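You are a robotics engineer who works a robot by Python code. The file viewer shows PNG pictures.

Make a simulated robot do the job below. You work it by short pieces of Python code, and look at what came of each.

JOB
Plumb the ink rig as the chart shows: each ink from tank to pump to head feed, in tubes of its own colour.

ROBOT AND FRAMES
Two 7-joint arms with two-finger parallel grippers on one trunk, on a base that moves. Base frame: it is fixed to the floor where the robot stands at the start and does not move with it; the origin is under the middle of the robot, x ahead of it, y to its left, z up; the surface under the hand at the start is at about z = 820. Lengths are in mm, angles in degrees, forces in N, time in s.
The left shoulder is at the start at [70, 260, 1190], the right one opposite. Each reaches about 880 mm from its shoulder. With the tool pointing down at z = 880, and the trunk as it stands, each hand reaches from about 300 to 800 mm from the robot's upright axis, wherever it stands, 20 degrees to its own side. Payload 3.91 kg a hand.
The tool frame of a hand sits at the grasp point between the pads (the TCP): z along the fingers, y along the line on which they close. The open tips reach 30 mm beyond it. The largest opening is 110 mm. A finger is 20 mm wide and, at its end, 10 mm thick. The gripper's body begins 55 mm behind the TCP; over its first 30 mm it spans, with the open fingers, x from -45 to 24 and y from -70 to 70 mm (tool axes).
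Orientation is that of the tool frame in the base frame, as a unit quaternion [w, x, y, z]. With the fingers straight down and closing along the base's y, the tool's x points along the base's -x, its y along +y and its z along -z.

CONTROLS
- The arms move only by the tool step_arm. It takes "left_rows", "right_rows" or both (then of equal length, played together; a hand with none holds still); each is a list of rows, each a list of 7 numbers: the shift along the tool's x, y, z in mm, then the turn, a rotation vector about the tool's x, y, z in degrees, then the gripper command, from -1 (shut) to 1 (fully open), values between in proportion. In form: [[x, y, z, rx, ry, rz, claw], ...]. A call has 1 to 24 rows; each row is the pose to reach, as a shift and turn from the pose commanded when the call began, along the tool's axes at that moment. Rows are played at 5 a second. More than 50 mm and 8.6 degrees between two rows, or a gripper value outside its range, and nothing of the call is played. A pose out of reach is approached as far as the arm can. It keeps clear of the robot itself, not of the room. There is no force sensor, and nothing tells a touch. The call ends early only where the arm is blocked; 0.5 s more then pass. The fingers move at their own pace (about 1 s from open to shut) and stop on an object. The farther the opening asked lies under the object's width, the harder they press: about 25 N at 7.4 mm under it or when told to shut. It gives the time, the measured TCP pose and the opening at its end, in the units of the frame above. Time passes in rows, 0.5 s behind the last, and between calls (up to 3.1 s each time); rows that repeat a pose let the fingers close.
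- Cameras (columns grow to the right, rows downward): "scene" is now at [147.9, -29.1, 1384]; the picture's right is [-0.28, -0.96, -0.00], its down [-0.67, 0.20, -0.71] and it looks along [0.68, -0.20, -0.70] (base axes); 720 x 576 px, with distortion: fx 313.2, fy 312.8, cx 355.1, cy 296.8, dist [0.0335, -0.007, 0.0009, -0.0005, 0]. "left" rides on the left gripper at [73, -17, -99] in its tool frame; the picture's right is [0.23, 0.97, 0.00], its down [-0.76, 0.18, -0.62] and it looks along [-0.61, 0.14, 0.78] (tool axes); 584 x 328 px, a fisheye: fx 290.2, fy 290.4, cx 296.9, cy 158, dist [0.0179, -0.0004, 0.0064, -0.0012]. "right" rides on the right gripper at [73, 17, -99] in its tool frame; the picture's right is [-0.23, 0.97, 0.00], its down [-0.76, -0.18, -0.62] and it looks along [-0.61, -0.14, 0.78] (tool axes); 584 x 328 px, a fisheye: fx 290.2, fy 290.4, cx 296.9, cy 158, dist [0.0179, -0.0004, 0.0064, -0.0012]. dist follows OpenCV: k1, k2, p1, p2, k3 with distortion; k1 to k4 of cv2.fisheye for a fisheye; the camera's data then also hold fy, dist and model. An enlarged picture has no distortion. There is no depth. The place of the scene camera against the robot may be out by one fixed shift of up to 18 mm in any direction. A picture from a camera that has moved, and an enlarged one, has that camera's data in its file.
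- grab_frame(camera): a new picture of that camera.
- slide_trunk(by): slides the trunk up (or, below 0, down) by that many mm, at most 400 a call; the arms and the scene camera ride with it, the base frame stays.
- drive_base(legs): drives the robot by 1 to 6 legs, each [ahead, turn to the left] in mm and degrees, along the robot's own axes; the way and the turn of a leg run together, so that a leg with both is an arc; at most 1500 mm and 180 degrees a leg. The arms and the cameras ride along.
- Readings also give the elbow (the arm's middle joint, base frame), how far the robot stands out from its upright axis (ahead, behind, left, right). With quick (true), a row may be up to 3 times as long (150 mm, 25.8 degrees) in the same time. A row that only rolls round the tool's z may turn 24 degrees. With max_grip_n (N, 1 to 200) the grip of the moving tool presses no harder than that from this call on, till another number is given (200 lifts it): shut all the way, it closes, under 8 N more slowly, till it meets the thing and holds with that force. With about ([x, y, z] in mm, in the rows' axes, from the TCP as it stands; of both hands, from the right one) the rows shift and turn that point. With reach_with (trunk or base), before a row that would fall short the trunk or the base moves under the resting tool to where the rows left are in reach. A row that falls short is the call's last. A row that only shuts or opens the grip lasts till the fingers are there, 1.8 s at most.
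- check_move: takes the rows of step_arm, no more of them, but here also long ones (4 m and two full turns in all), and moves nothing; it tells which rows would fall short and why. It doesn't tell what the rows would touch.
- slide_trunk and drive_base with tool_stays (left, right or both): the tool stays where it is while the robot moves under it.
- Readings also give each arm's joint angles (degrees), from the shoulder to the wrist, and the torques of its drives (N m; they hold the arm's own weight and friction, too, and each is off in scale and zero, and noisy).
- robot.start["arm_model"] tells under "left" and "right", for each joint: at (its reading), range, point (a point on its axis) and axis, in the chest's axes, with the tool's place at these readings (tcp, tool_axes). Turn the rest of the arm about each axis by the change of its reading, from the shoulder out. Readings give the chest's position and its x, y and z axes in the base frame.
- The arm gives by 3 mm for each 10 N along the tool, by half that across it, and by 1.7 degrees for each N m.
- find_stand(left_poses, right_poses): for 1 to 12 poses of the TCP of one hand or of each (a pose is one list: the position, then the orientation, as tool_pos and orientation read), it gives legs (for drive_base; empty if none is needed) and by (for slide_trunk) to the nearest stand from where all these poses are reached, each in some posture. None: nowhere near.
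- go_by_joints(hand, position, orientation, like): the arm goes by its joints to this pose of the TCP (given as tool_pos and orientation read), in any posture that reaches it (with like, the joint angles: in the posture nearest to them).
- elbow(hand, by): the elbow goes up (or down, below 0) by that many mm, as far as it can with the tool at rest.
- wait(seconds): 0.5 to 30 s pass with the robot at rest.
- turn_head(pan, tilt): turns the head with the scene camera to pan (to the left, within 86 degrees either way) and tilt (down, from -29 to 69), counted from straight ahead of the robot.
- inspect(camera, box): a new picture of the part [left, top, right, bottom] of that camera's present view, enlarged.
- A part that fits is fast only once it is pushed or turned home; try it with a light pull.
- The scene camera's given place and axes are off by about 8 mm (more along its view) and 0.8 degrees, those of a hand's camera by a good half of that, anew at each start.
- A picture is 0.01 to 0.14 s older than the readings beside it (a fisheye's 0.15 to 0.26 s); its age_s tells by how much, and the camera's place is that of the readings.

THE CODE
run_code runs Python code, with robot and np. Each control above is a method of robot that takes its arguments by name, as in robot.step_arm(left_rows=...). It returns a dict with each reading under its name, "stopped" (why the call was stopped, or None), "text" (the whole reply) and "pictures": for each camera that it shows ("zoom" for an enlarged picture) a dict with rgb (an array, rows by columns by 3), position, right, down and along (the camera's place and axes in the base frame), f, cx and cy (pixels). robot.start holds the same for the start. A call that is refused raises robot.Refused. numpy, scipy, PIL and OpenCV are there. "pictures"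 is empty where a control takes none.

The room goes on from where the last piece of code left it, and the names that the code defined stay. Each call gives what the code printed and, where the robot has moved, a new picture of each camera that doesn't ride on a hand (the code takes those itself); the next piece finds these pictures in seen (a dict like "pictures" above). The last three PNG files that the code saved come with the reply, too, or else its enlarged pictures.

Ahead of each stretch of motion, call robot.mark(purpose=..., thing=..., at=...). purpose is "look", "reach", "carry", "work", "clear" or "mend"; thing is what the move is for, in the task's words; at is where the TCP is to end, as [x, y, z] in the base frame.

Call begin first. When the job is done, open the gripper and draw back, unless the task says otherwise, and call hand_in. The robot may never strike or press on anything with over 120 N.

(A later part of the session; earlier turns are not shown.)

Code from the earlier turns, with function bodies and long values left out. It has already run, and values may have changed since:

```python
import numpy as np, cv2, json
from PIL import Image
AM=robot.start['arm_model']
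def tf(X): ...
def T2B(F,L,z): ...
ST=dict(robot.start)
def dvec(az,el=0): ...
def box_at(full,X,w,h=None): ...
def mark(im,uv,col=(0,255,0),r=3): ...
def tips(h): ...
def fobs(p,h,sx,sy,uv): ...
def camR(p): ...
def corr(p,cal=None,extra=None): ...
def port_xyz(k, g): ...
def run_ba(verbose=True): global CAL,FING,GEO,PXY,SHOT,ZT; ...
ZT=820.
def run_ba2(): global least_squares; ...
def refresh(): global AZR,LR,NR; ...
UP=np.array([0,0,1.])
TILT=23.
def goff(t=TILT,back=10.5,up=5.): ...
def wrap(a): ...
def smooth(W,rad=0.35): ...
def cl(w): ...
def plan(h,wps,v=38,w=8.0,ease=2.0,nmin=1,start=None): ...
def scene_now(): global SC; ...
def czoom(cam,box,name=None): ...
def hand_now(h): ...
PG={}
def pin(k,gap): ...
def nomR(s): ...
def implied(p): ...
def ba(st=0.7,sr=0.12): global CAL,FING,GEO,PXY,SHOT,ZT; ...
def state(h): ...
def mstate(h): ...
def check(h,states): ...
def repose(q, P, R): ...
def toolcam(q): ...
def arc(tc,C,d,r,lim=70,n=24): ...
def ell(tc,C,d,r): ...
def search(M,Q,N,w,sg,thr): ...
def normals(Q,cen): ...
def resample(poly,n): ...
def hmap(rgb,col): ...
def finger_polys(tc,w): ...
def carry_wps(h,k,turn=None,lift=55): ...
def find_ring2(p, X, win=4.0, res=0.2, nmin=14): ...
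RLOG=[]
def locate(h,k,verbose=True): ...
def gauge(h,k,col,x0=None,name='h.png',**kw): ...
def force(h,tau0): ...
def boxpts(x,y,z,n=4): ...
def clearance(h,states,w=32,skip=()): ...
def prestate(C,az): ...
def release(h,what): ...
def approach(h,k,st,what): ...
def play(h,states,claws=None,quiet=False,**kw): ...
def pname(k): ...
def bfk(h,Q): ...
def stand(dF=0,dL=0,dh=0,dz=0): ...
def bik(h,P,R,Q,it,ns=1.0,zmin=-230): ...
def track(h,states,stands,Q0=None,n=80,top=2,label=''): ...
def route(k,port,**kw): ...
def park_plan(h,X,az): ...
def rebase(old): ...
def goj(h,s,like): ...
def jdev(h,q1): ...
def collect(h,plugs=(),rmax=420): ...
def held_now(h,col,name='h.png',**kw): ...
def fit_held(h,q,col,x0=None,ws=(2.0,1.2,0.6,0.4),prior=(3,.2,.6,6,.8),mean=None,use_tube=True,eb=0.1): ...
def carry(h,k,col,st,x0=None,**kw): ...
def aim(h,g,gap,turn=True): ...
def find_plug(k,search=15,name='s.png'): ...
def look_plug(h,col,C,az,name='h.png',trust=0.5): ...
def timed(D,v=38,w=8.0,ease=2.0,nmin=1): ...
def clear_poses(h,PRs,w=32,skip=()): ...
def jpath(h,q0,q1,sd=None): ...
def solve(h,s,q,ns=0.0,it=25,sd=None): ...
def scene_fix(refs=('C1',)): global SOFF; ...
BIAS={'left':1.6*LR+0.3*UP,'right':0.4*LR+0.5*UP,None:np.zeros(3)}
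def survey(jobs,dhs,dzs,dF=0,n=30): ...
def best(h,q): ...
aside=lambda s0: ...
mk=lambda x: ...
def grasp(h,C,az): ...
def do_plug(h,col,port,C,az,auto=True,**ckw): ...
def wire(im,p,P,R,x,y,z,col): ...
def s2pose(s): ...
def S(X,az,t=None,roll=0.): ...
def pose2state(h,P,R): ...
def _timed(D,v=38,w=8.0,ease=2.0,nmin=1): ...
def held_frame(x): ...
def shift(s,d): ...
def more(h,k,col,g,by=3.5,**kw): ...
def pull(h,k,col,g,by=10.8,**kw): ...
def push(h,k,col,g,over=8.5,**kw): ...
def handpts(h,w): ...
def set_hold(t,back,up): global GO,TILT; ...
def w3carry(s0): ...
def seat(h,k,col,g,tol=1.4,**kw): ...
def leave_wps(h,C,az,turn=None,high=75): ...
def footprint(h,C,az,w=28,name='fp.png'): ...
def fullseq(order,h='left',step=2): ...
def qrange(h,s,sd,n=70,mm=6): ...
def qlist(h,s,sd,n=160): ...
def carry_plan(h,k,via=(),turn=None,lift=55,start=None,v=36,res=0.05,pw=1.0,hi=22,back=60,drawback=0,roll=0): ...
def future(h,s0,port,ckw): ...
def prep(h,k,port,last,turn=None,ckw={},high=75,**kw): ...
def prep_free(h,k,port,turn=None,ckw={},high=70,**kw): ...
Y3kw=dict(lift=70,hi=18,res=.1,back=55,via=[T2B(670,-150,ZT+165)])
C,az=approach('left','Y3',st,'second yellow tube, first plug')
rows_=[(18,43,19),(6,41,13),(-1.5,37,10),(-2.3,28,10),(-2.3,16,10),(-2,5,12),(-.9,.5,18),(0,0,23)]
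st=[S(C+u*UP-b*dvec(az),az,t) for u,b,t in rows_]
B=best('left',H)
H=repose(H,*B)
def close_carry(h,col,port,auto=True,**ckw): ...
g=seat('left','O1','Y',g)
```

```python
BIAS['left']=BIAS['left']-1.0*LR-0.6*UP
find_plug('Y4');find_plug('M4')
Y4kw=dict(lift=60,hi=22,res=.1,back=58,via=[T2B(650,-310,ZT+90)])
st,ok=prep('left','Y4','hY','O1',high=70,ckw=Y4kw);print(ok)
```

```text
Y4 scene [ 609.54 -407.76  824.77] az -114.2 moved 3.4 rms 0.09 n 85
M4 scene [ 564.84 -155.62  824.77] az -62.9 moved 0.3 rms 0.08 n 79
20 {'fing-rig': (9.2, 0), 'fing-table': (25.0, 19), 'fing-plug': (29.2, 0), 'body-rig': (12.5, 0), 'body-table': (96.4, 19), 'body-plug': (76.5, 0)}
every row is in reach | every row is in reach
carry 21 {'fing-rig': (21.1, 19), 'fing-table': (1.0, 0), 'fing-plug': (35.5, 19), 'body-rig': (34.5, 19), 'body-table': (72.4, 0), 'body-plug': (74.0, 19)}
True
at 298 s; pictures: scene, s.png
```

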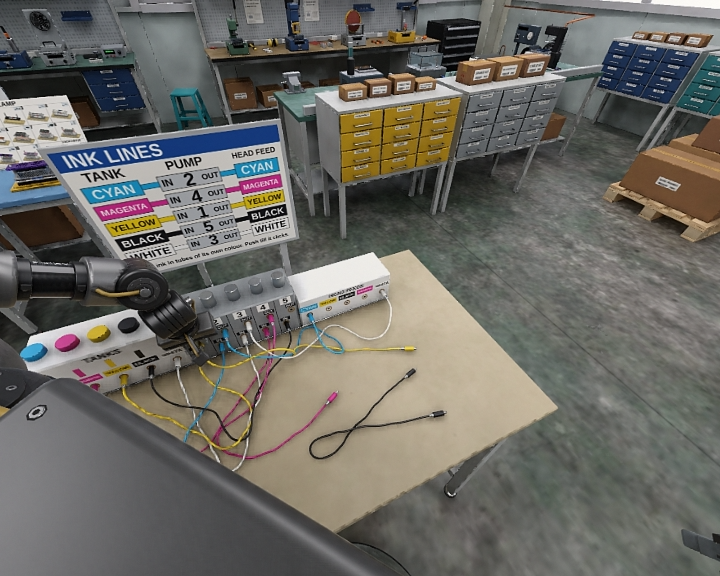

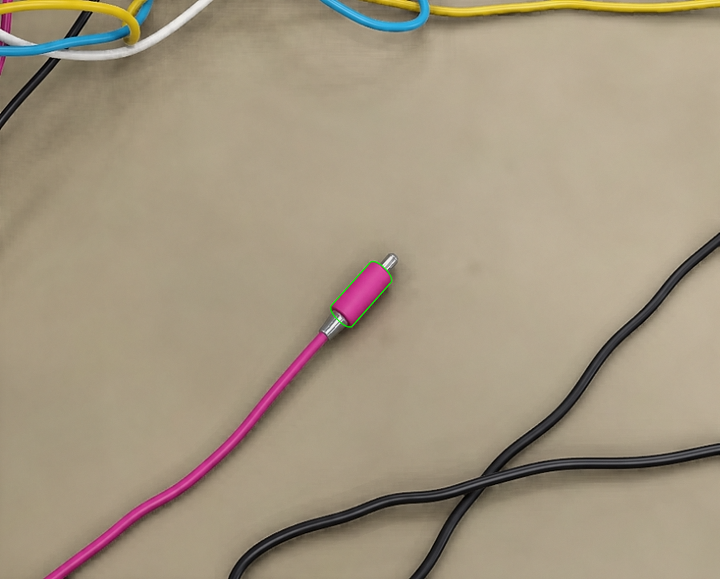

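```python
release('left','yellow plug in pump 1 OUT'); C,az=approach('left','Y4',st,'second yellow tube, other plug'); print(tf(C),wrap(az-AZR))
```

```text
left rows 20 t 303.1 err [-0.8  -1.65  0.71 -0.    0.02  0.08] w 27.6 q [ 67.  16. -97.  50. -46.   3.  59.]
hand cam: along 0.60 side -1.75 daz -0.2 rms 0.13 n 79 best-cmd [-0.84 -0.54 -0.12]
[ 608.42 -406.5   824.89] -114.35427419317003
at 303 s; pictures: scene, h.png
```

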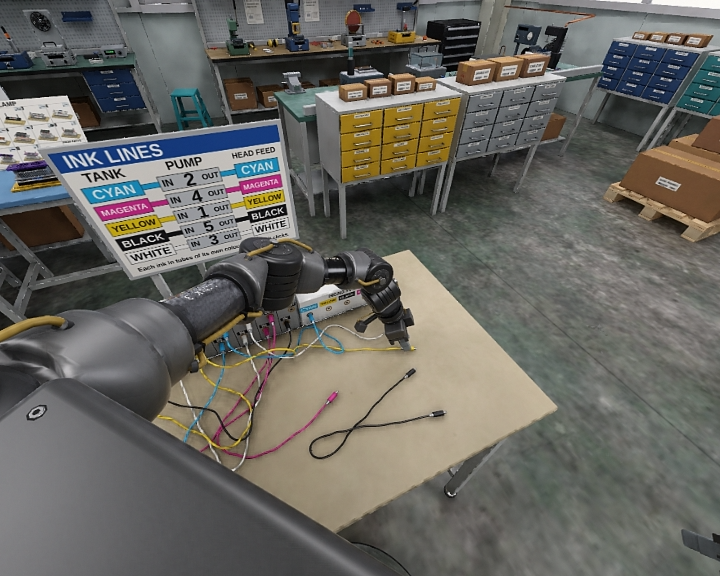

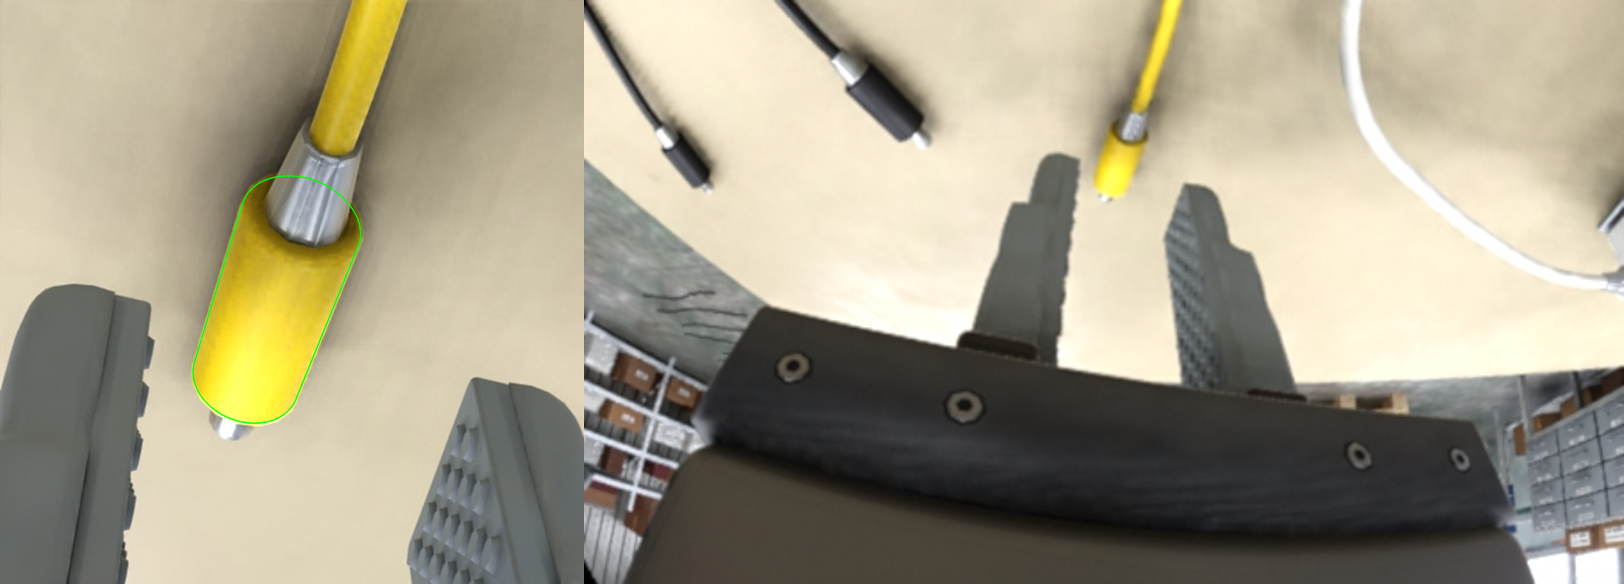

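```python
g=do_plug('left','Y','hY',C-0.7*dvec(az),az,v=32,**Y4kw)
```

```text
left rows 6 t 305.0 err [-1.07  0.16  0.46  0.09 -0.15  0.03] w 11.1 q [ 65.  12. -98.  43. -44.   5.  56.]
held [ 0.37 -0.11  0.58  0.49 -0.06] (67, 39, 20) rms 0.043
19 {'fing-rig': (21.1, 18), 'fing-table': (9.0, 0), 'fing-plug': (35.5, 18), 'body-rig': (34.5, 18), 'body-table': (80.4, 0), 'body-plug': (74.0, 18)}
left rows 19 t 309.3 err [-0.69  1.47 -0.04 -0.02  0.08  0.13] w 11.1 q [ 59.  28. -73.  58. -67. -45. 159.]
rings [('O4', 44), ('I5', 78), ('hC', 64), ('hY', 42), ('hK', 144), ('hM', 144), ('hW', 98)] res 0.7 seen-cmd [-0.63 -1.05 -0.7 ] [ 0.02  0.04 -0.11]
held [ 0.2  -0.1   0.62  0.7  -0.13] (67, 40, 11) rms 0.053 | shoulder [-16.46  -0.02  -0.14] tip [-7.46 -0.06 -0.04] yaw -0.2 pitch 0.7
left rows 7 t 310.8 err [-9.09  0.32  1.81 -0.19 -0.9   0.34] w 11.1 q [ 60.  27. -74.  52. -64. -42. 153.]
rings [('O4', 62), ('I5', 80), ('O5', 62), ('hC', 64), ('hK', 144), ('hM', 144)] res 0.6 seen-cmd [-8.03 -1.16 -0.68] [ 0.47  0.8  -0.32]
held [ 0.12 -0.09  0.54  2.67  0.2 ] (60, 40, 8) rms 0.046 | shoulder [ 0.62 -0.02 -0.11] tip [ 9.61 -0.04  0.16] yaw -0.1 pitch 1.8
force [15.38 -0.28  2.18]
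left rows 3 t 311.7 err [ 2.17  0.13  1.66 -0.06  0.23  0.04] w 11.1 q [ 60.  28. -74.  55. -64. -44. 155.]
rings [('O4', 56), ('I5', 80), ('O5', 62), ('hC', 62), ('hK', 144), ('hM', 144), ('hW', 98)] res 0.8 seen-cmd [ 3.11 -1.17 -0.78] [-0.01 -0.09 -0.19]
held [-0.03 -0.07  0.59  0.58  0.36] (63, 40, 20) rms 0.036 | shoulder [ 0.84  0.01 -0.18] tip [ 9.84  0.04 -0.07] yaw 0.2 pitch 0.7
force [-6.14  0.38  0.06]
HOLDS hY
at 312 s; pictures: scene, a.png, b.png, h.png
```

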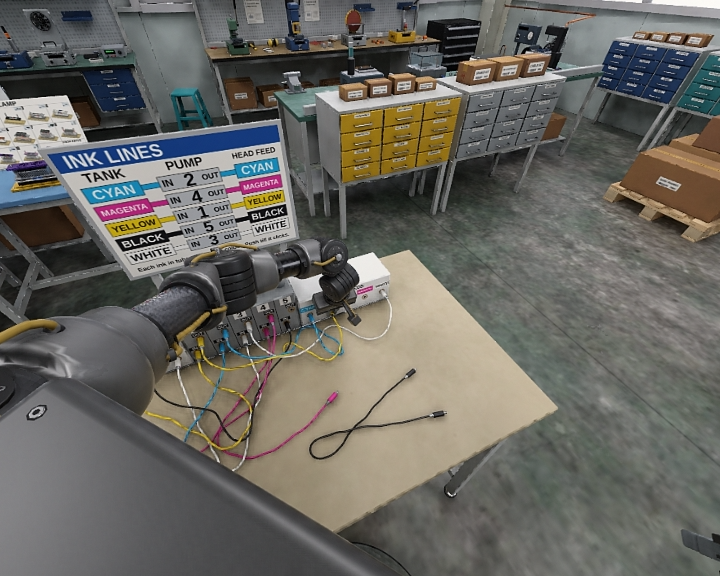

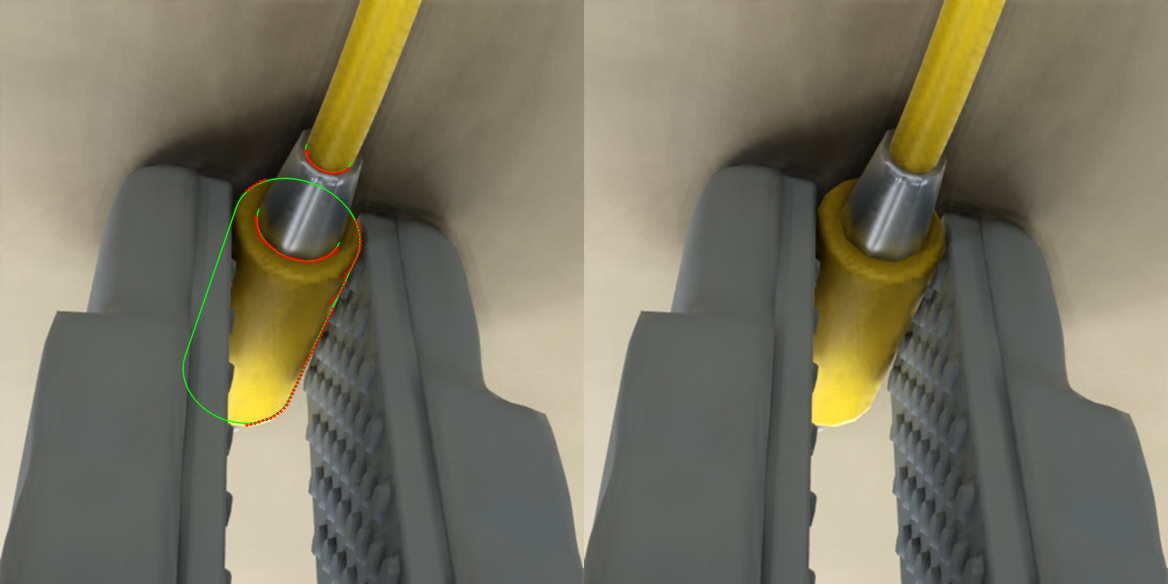

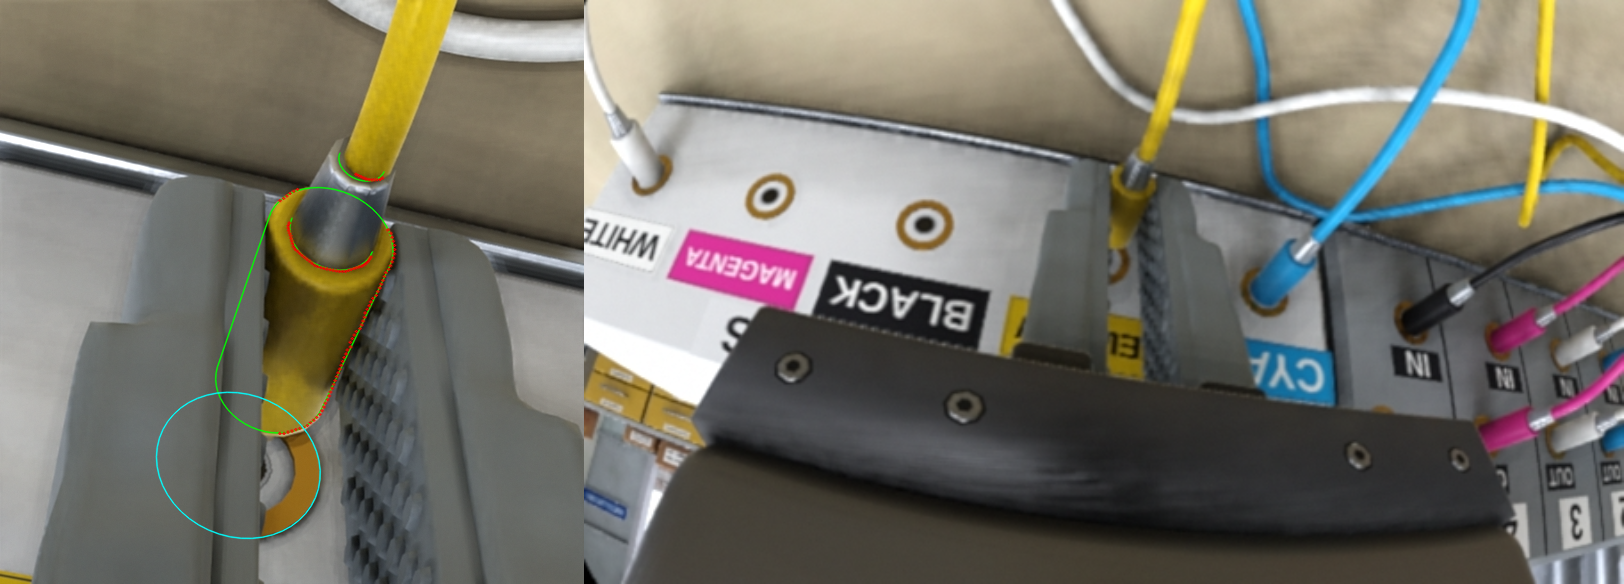

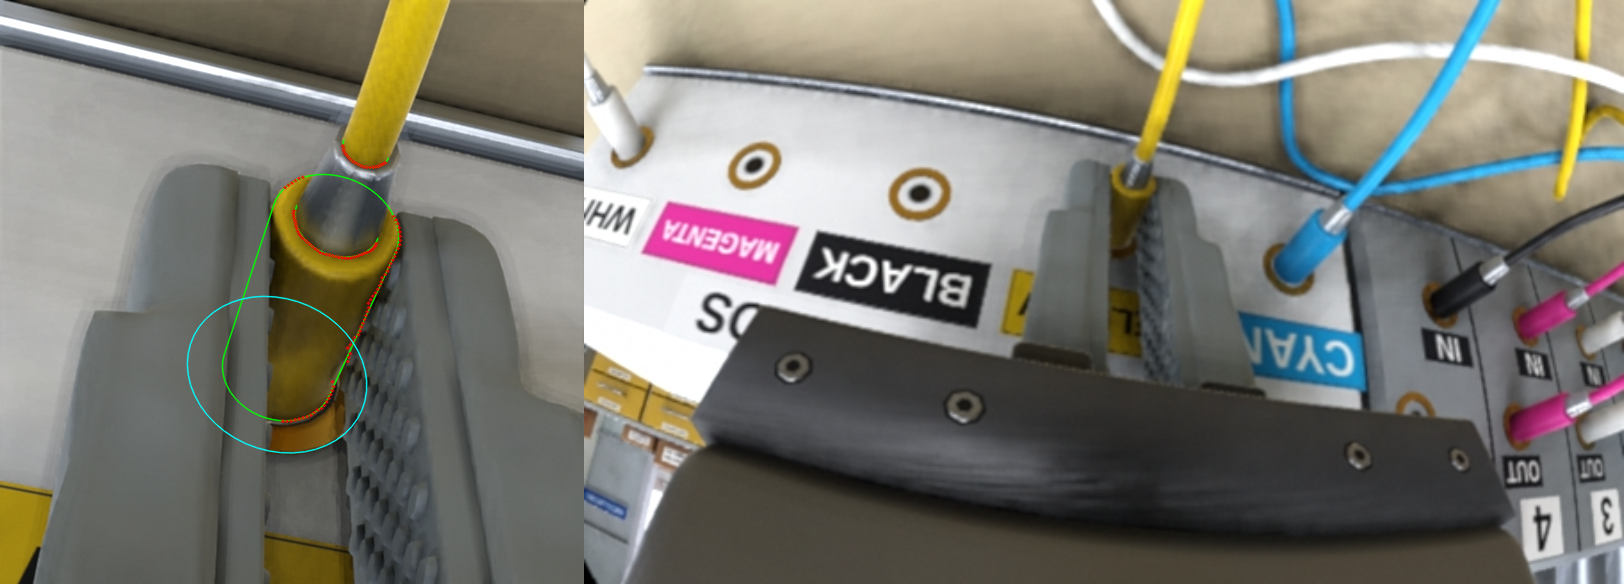

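```python
Sn=scene_now();zz=czoom('scene',[200,300,440,490],'z.png');find_plug('M4')
for roll in (0,-12,-18):
    M4kw=dict(lift=55,hi=22,res=.1,back=50,via=[T2B(660,-280,ZT+85)],roll=roll)
    st,ok=prep('left','M4','hM','hY',high=70,ckw=M4kw);print(roll,ok)
Image.open('z.png').save('z2.png')
```

```text
M4 scene [ 564.68 -155.62  824.77] az -62.8 moved 0.2 rms 0.10 n 79
14 {'fing-rig': (11.3, 0), 'fing-table': (25.0, 13), 'fing-plug': (26.8, 0), 'body-rig': (36.5, 0), 'body-table': (96.4, 13), 'body-plug': (77.5, 0)}
left hand would fall short: row 12 (row 12: the arm would meet the robot's body; short by 16.0 mm and 1.0 degrees; another posture of the arm reaches the last pose; with reach_with the robot looks for a place from which the rows are in reach) | left hand would fall short: row 5, 7, 8 (row 5: the arm would meet the robot's body; short by 34.0 mm and 1.0 degrees; the last pose is in reach with the trunk moved by -150.0 mm; with reach_with the robot looks for a place from which the rows are in reach)
carry 16 {'fing-rig': (21.1, 14), 'fing-table': (1.0, 0), 'fing-plug': (37.6, 14), 'body-rig': (34.5, 14), 'body-table': (72.4, 0), 'body-plug': (74.1, 14)}
0 False
14 {'fing-rig': (11.3, 0), 'fing-table': (25.0, 13), 'fing-plug': (26.8, 0), 'body-rig': (36.5, 0), 'body-table': (96.4, 13), 'body-plug': (77.5, 0)}
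left hand would fall short: row 12 (row 12: the arm would meet the robot's body; short by 16.0 mm and 1.0 degrees; another posture of the arm reaches the last pose; with reach_with the robot looks for a place from which the rows are in reach) | left hand would fall short: row 5, 7, 8 (row 5: the arm would meet the robot's body; short by 34.0 mm and 1.0 degrees; another posture of the arm reaches the last pose; with reach_with the robot looks for a place from which the rows are in reach)
carry 16 {'fing-rig': (21.1, 14), 'fing-table': (1.0, 0), 'fing-plug': (39.0, 13), 'body-rig': (29.7, 14), 'body-table': (72.4, 0), 'body-plug': (75.7, 14)}
-12 False
14 {'fing-rig': (11.3, 0), 'fing-table': (25.0, 13), 'fing-plug': (26.8, 0), 'body-rig': (36.5, 0), 'body-table': (96.4, 13), 'body-plug': (77.5, 0)}
left hand would fall short: row 12 (row 12: the arm would meet the robot's body; short by 16.0 mm and 1.0 degrees; another posture of the arm reaches the last pose; with reach_with the robot looks for a place from which the rows are in reach) | left hand would fall short: row 5, 7, 8, 12 (row 5: the arm would meet the robot's body; short by 34.0 mm and 1.0 degrees; another posture of the arm reaches the last pose; with reach_with the robot looks for a place from which the rows are in reach)
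carry 16 {'fing-rig': (21.1, 14), 'fing-table': (1.0, 0), 'fing-plug': (38.9, 13), 'body-rig': (26.8, 14), 'body-table': (72.4, 0), 'body-plug': (65.8, 14)}
-18 False
at 312 s; pictures: scene, z.png, s.png, z2.png
```

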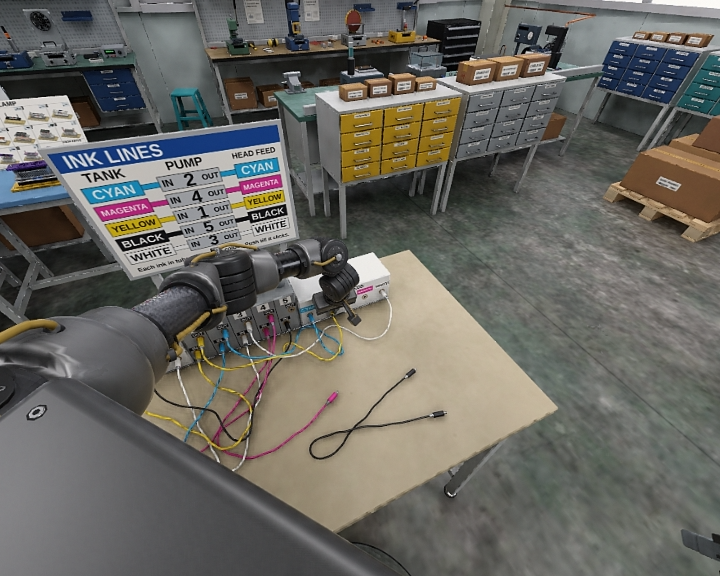

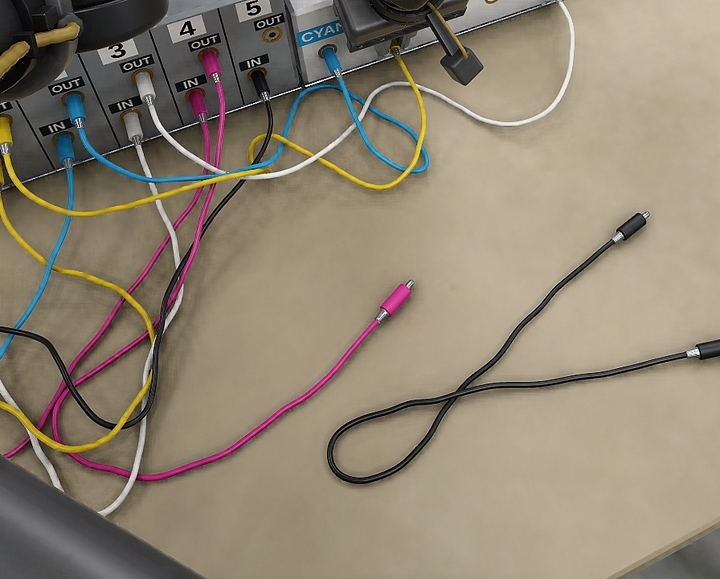

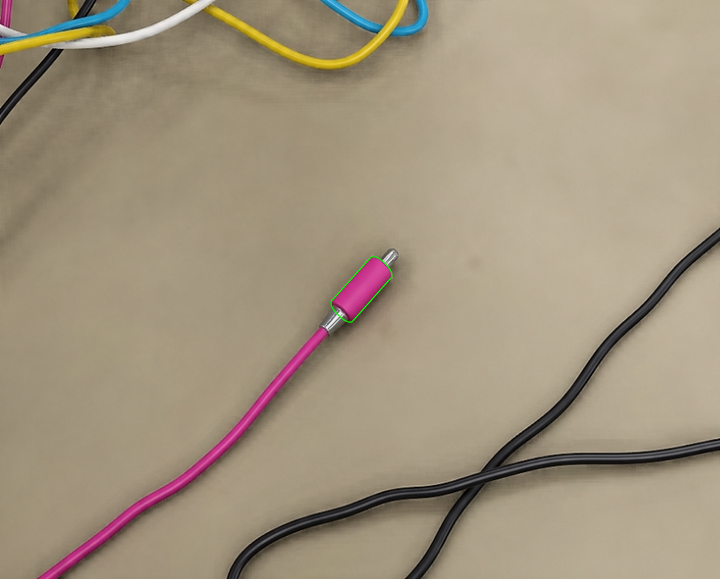

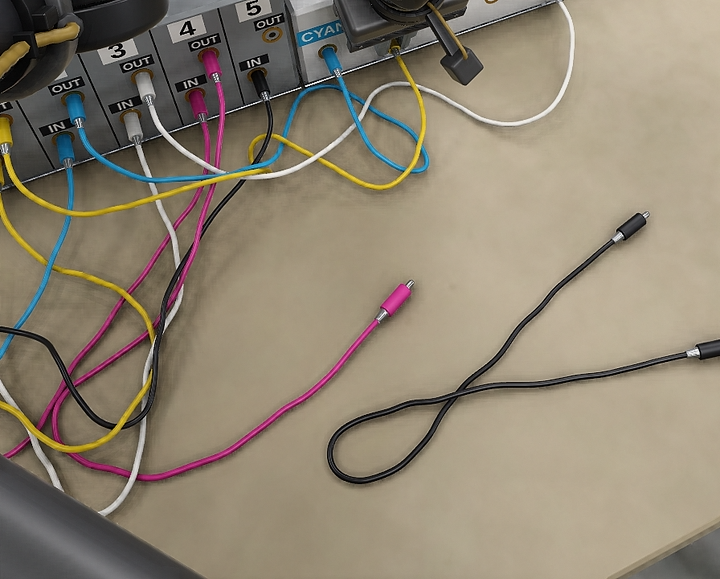

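```python
q=np.array(ST['left_joint angles'])
for s in list(st)+[S(*PG['M4'])]:
    q,e=solve('left',s,q,ns=0.0,it=8);print(np.round(tf(s[:3])),round(wrap(s[3]-AZR)),np.round(q),round(e,1))
C,az=PG['M4']
for high in (45,55,70,100):
  for v in (38,28):
    st=plan('left',leave_wps('left',C,az,None,high),v=v);print(high,v,len(st),check('left',list(st)+[S(C+10*UP,st[-1][3]),S(C,st[-1][3])]))
```

```text
[ 794. -245.  871.] 0 [ 60.  28. -73.  57. -67. -45. 157.] 0.0
[ 777. -245.  891.] -1 [ 60.  29. -71.  63. -74. -47. 163.] 0.0
[ 744. -245.  901.] -4 [ 59.  29. -70.  72. -80. -49. 170.] 0.0
[ 710. -238.  906.] -10 [ 57.  31. -70.  82. -85. -51. 174.] 0.0
[ 683. -225.  905.] -18 [ 56.  33. -71.  91. -86. -51. 174.] 0.0
[ 660. -211.  904.] -25 [ 54.  35. -72.  99. -86. -52. 171.] 0.0
[ 637. -197.  902.] -32 [ 52.  38. -72. 105. -85. -53. 167.] 0.0
[ 615. -182.  900.] -40 [ 50.  40. -73. 111. -83. -54. 162.] 0.0
[ 592. -168.  898.] -47 [ 47.  42. -74. 116. -80. -55. 155.] 0.0
[ 570. -155.  894.] -54 [ 45.  44. -74. 120. -75. -56. 146.] 0.0
[ 552. -143.  881.] -62 [ 40.  47. -74. 122. -65. -57. 130.] 0.0
[ 558. -147.  857.] -63 [ 36.  48. -73. 117. -54. -56. 117.] 0.0
[ 561. -148.  849.] -63 [ 35.  48. -73. 115. -51. -55. 113.] 0.0
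[ 561. -148.  849.] -63 [ 35.  48. -73. 115. -51. -55. 113.] 0.0
[ 565. -156.  825.] -63 [ 33.  46. -74. 110. -43. -54. 105.] 0.0
45 38 13 left hand would fall short: row 11, 14, 15 (row 11: the arm would meet the robot's body; short by 10.0 mm and 3.0 degrees; another posture of the arm reaches the last pose; with reach_with the robot looks for a place from which the rows are in reach)
45 28 15 every row is in reach
55 38 13 left hand would fall short: row 11, 14, 15 (row 11: the arm would meet the robot's body; short by 13.0 mm and 2.0 degrees; another posture of the arm reaches the last pose; with reach_with the robot looks for a place from which the rows are in reach)
55 28 15 every row is in reach
70 38 14 left hand would fall short: row 12, 15, 16 (row 12: the arm would meet the robot's body; short by 16.0 mm and 1.0 degrees; another posture of the arm reaches the last pose; with reach_with the robot looks for a place from which the rows are in reach)
70 28 15 left hand would fall short: row 16, 17 (row 16: the arm would meet the robot's body; short by 16.0 mm and 0.0 degrees; another posture of the arm reaches the last pose; with reach_with the robot looks for a place from which the rows are in reach)
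100 38 14 left hand would fall short: row 12, 15, 16 (row 12: the arm would meet the robot's body; short by 8.0 mm and 0.0 degrees; another posture of the arm reaches the last pose; with reach_with the robot looks for a place from which the rows are in reach)
100 28 16 left hand would fall short: row 14, 17, 18 (row 14: the arm would meet the robot's body; short by 8.0 mm and 0.0 degrees; another posture of the arm reaches the last pose; with reach_with the robot looks for a place from which the rows are in reach)
at 312 s; pictures: scene
```

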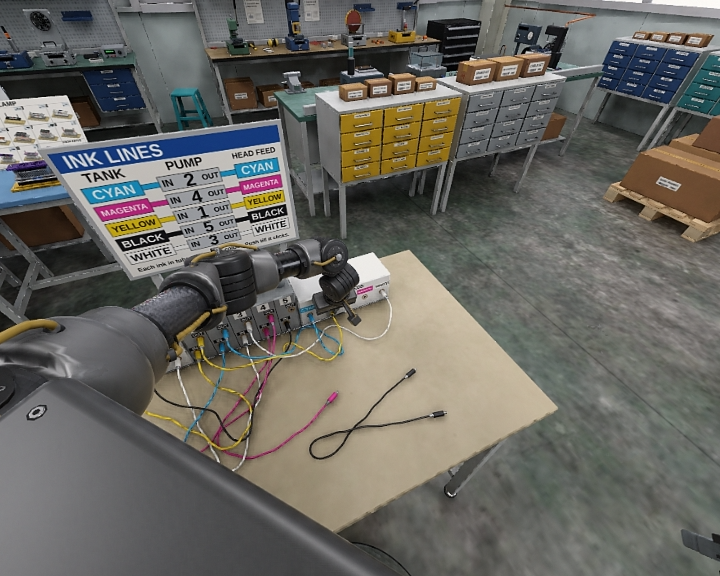

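```python
def leave_early(h,C,az,high=60,f1=.35,f2=.92,**kw):
    s0=state(h);az1=s0[3]+wrap(az-s0[3]);p2=s0[:3]+48*UP-62*NR;p4=C+high*UP-18*dvec(az1)
    return plan(h,[S(s0[:3]+28*UP-10*NR,s0[3],s0[4],s0[5]),S(p2,s0[3]+f1*(az1-s0[3]),TILT,s0[5]/2),S((p2+p4)/2+4*UP,s0[3]+f2*(az1-s0[3])),S(p4,az1),prestate(C,az1)],**kw)
def sim(h,states,q=None,every=1):
    q=np.array(ST[h+'_joint angles']) if q is None else q;rg=np.array(AM[h]['range'],float);out=[]
    for s in states:
        q,e=solve(h,s,q,ns=0.0,it=8);out.append(q)
    out=np.array(out);mm=np.minimum(out-rg[:,0],rg[:,1]-out);print('min margins',np.round(mm.min(0)),'at',mm.argmin(0),'end',np.round(q));return q
C,az=PG['M4'];st=leave_early('left',C,az,v=34);print(len(st),clearance('left',st,skip=['hY']),check('left',list(st)+[S(C+10*UP,st[-1][3]),S(C,st[-1][3])]));q1=sim('left',st)
for roll in (0,-8,-12,-18):
  for pw in (1.0,1.6):
    M4kw=dict(lift=50,hi=22,res=.15,back=48,via=[T2B(650,-290,ZT+80)],roll=roll,pw=pw)
    fut=future('left',S(C,st[-1][3]),'hM',M4kw);rows_=list(st[1::2])+fut[:1]+fut[1:-1:1]+fut[-1:]
    print(roll,pw,len(rows_),check('left',rows_));sim('left',fut,q1)
```

```text
15 {'fing-rig': (10.1, 0), 'fing-table': (25.0, 14), 'fing-plug': (26.8, 0), 'body-rig': (35.9, 0), 'body-table': (96.4, 14), 'body-plug': (76.8, 0)} every row is in reach
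min margins [107.  51.  66.  24.  10.  60.  12.] at [14  0 14 11  3 12  1] end [ 41.  48. -81. 115. -47. -55. 116.]
0 1.0 23 every row is in reach
min margins [104.  23.  65.   3.   8.  58.  18.] at [12 12  0 12  7 15  7] end [ 59.  -0. -25.  10.  -1. -57.  67.]
0 1.6 23 every row is in reach
min margins [104.  23.  65.   3.  13.  55.  25.] at [12 12  0 12  7 15  9] end [ 58.   1. -26.  15.  -3. -60.  68.]
-8 1.0 23 every row is in reach
min margins [105.  27.  65.   7.  14.  61.  21.] at [ 0 15  0 15  6  2  8] end [ 65.   4. -65.   9. -40. -32. 123.]
-8 1.6 23 every row is in reach
min margins [105.  28.  65.   8.  17.  61.  26.] at [ 0 15  0 15  6  2 10] end [ 65.   5. -65.  10. -40. -33. 123.]
-12 1.0 23 every row is in reach
min margins [105.  35.  65.  24.  17.  61.  23.] at [ 0 15  0 15  6  2  8] end [ 62.  12. -70.  26. -43. -33. 135.]
-12 1.6 23 every row is in reach
min margins [105.  35.  65.  25.  19.  61.  27.] at [ 0 15  0 15  6  2 10] end [ 62.  12. -69.  27. -43. -34. 134.]
-18 1.0 22 every row is in reach
min margins [105.  41.  65.  29.  21.  61.  26.] at [ 0 14  0  2  5  2  7] end [ 59.  18. -68.  39. -40. -34. 138.]
-18 1.6 23 every row is in reach
min margins [105.  41.  65.  29.  22.  61.  29.] at [ 0 15  0  2  5  2 11] end [ 59.  18. -67.  39. -40. -35. 137.]
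at 312 s; pictures: scene
```

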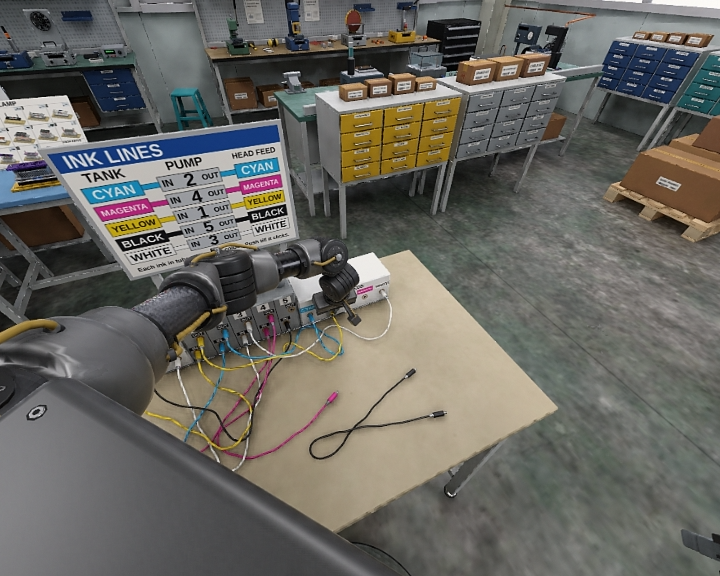

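```python
M4kw=dict(lift=50,hi=22,res=.15,back=48,via=[T2B(650,-290,ZT+80)],roll=-20,pw=1.3)
release('left','yellow plug in the yellow head feed'); C,az=approach('left','M4',st,'second magenta tube, other plug'); print(tf(C),wrap(az-AZR))
fut=future('left',S(C,az),'hM',M4kw);print(check('left',[S(C+10*UP,az)]+fut),clearance('left',fut[:-1],11))
```

```text
left rows 15 t 316.0 err [ 1.03 -0.47 -1.1  -0.07 -0.03  0.28] w 27.9 q [ 40.  48. -80. 115. -48. -55. 115.]
hand cam: along -0.73 side -0.38 daz -0.0 rms 0.04 n 79 best-cmd [-0.22 -0.57 -0.76]
[ 564.19 -154.86  825.52] -62.83266095309213
every row is in reach {'fing-rig': (21.1, 14), 'fing-table': (1.8, 0), 'fing-plug': (38.9, 13), 'body-rig': (25.8, 14), 'body-table': (73.1, 0), 'body-plug': (62.5, 14)}
at 316 s; pictures: scene, h.png
```

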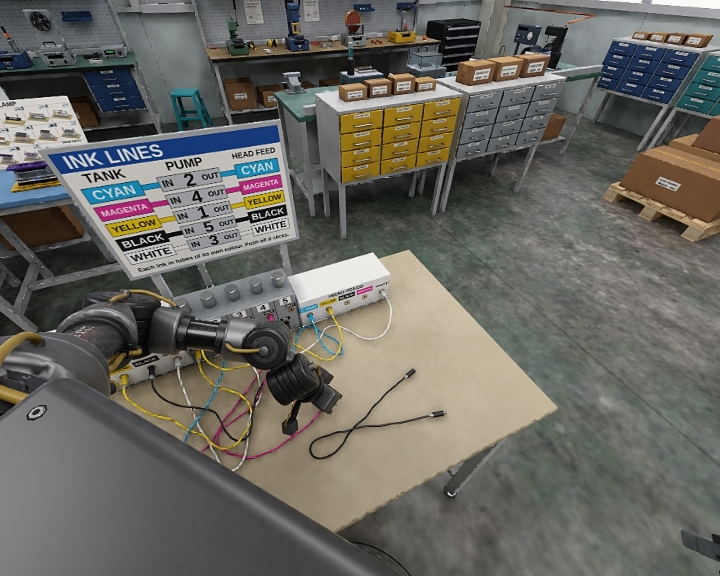

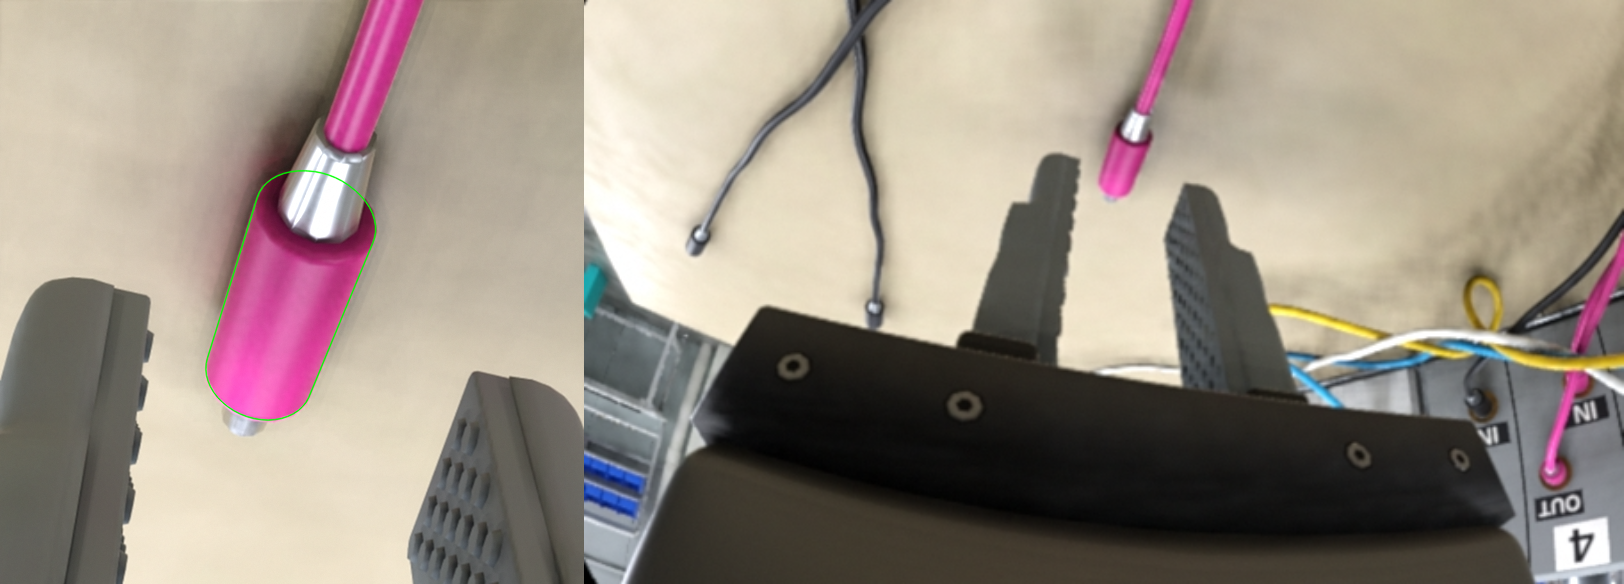

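```python
g=do_plug('left','M','hM',C,az,auto=False,v=22,**M4kw)
Sn=scene_now();czoom('scene',[170,290,420,490],'z.png')
```

```text
left rows 6 t 318.0 err [-0.47  1.27 -0.05  0.02 -0.01  0.27] w 10.8 q [ 39.  47. -82. 111. -40. -54. 109.]
held [-0.26 -0.15  0.34  0.5   0.01] (61, 20, 20) rms 0.044
20 {'fing-rig': (21.1, 19), 'fing-table': (7.0, 0), 'fing-plug': (38.9, 18), 'body-rig': (25.8, 19), 'body-table': (78.4, 0), 'body-plug': (62.5, 19)}
left rows 20 t 322.3 err [ 1.02  0.66 -0.31  0.27 -0.23  0.01] w 10.8 q [ 56.  22. -66.  49. -40. -39. 142.]
rings [('hK', 92), ('hM', 38), ('hW', 98)] res 0.3 seen-cmd [ 0.93 -0.65 -2.14] [-0.02  0.16  0.14]
held [-0.33 -0.17  0.29  0.52 -0.17] (65, 40, 20) rms 0.046 | shoulder [-15.43   0.52  -1.94] tip [-6.43  0.55 -1.87] yaw 0.2 pitch 0.4
at 325 s; pictures: scene, a.png, h.png, z.png
```

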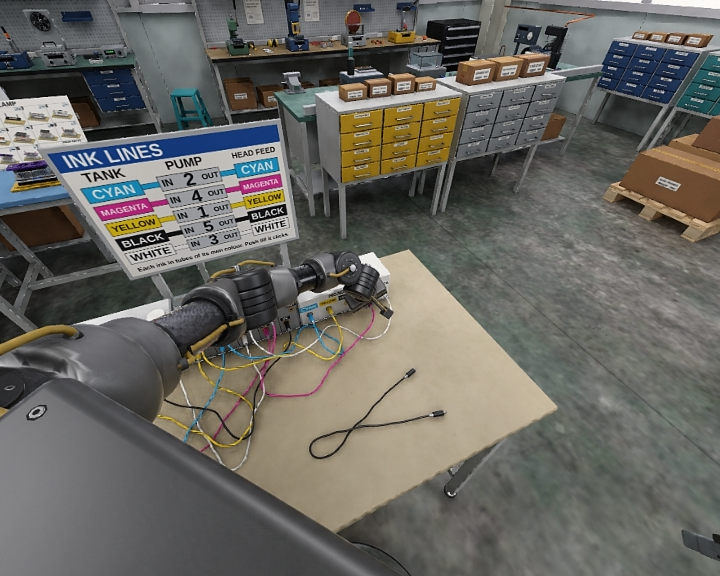

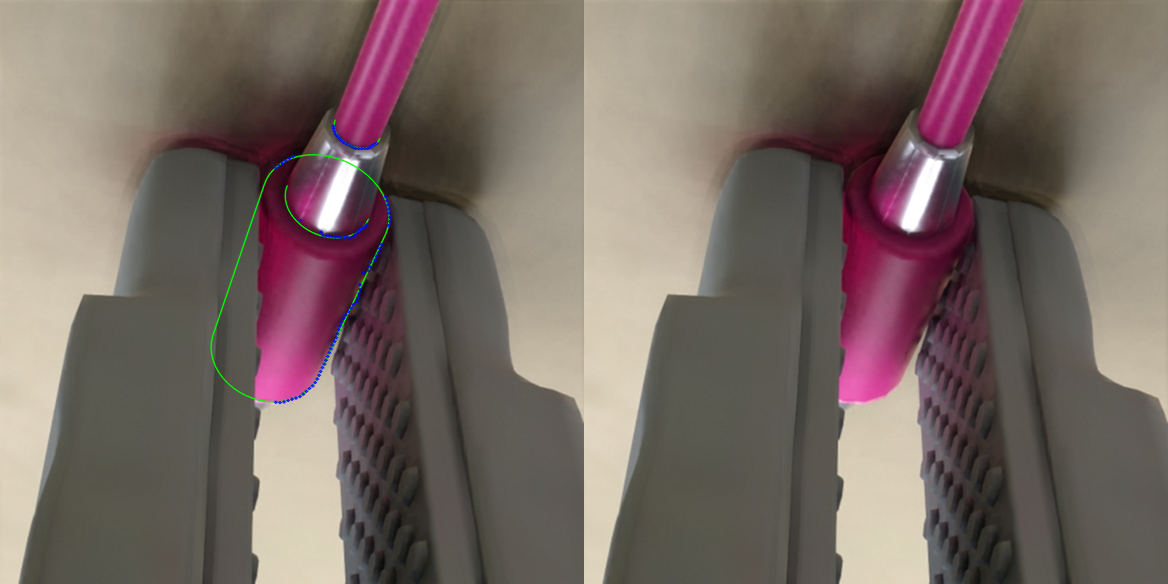

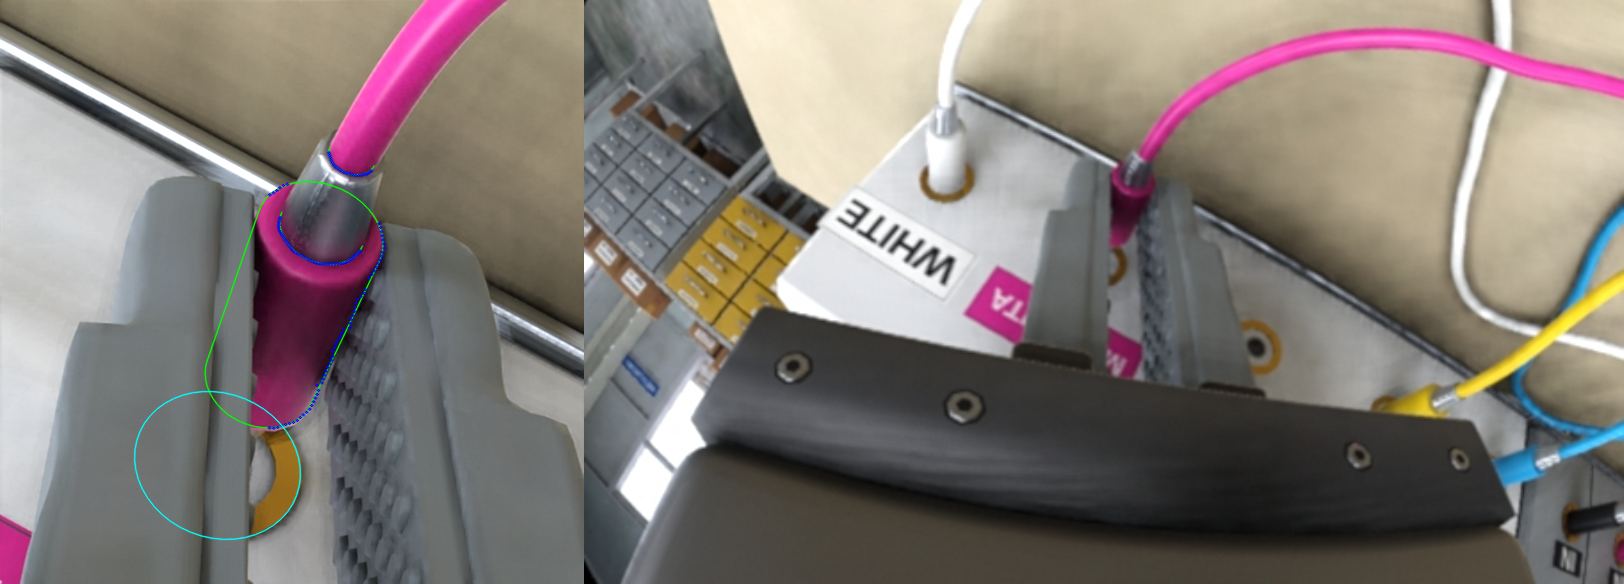

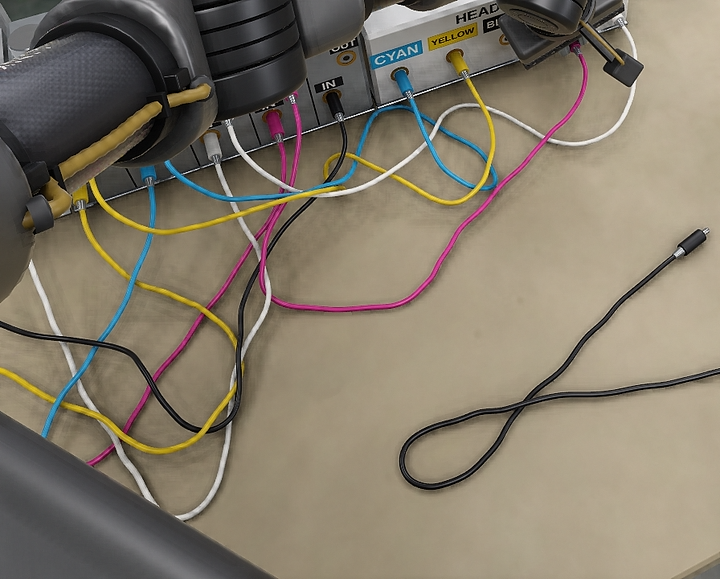

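```python
g=gauge('left','hM','M',g['x']);g=seat('left','hM','M',g)
```

```text
rings [('hK', 92), ('hM', 38), ('hW', 98)] res 0.3 seen-cmd [ 0.96 -0.63 -2.17] [0.   0.15 0.12]
held [-0.32 -0.17  0.3   0.58 -0.19] (66, 40, 20) rms 0.050 | shoulder [-15.4    0.55  -1.95] tip [-6.4   0.58 -1.88] yaw 0.1 pitch 0.5
left rows 8 t 329.0 err [-6.32 -1.1  -0.19  0.01 -0.96  0.31] w 10.8 q [ 57.  20. -66.  43. -40. -35. 138.]
rings [('hC', 62), ('hY', 61), ('hK', 144), ('hW', 98)] res 0.3 seen-cmd [-6.97 -0.55 -1.47] [ 0.5   0.84 -0.33]
held [-0.44 -0.16  0.35  1.09  0.06] (56, 40, 20) rms 0.049 | shoulder [0.02 0.07 0.37] tip [9.02 0.08 0.38] yaw 0.1 pitch 0.0
force [11.72 -2.74  0.83]
left rows 3 t 329.7 err [ 2.52 -0.38 -1.52  0.22  0.11  0.08] w 10.8 q [ 56.  21. -66.  46. -39. -37. 139.]
rings [('hC', 60), ('hY', 57), ('hK', 144), ('hW', 98)] res 0.4 seen-cmd [ 3.05 -0.66 -2.03] [-0.02 -0.07  0.01]
held [-0.39 -0.14  0.29  0.47  0.04] (59, 40, 20) rms 0.036 | shoulder [ 0.42 -0.01  0.1 ] tip [9.42 0.02 0.17] yaw 0.2 pitch 0.5
force [-4.06 -0.58  0.82]
HOLDS hM
at 330 s; pictures: scene, h.png
```

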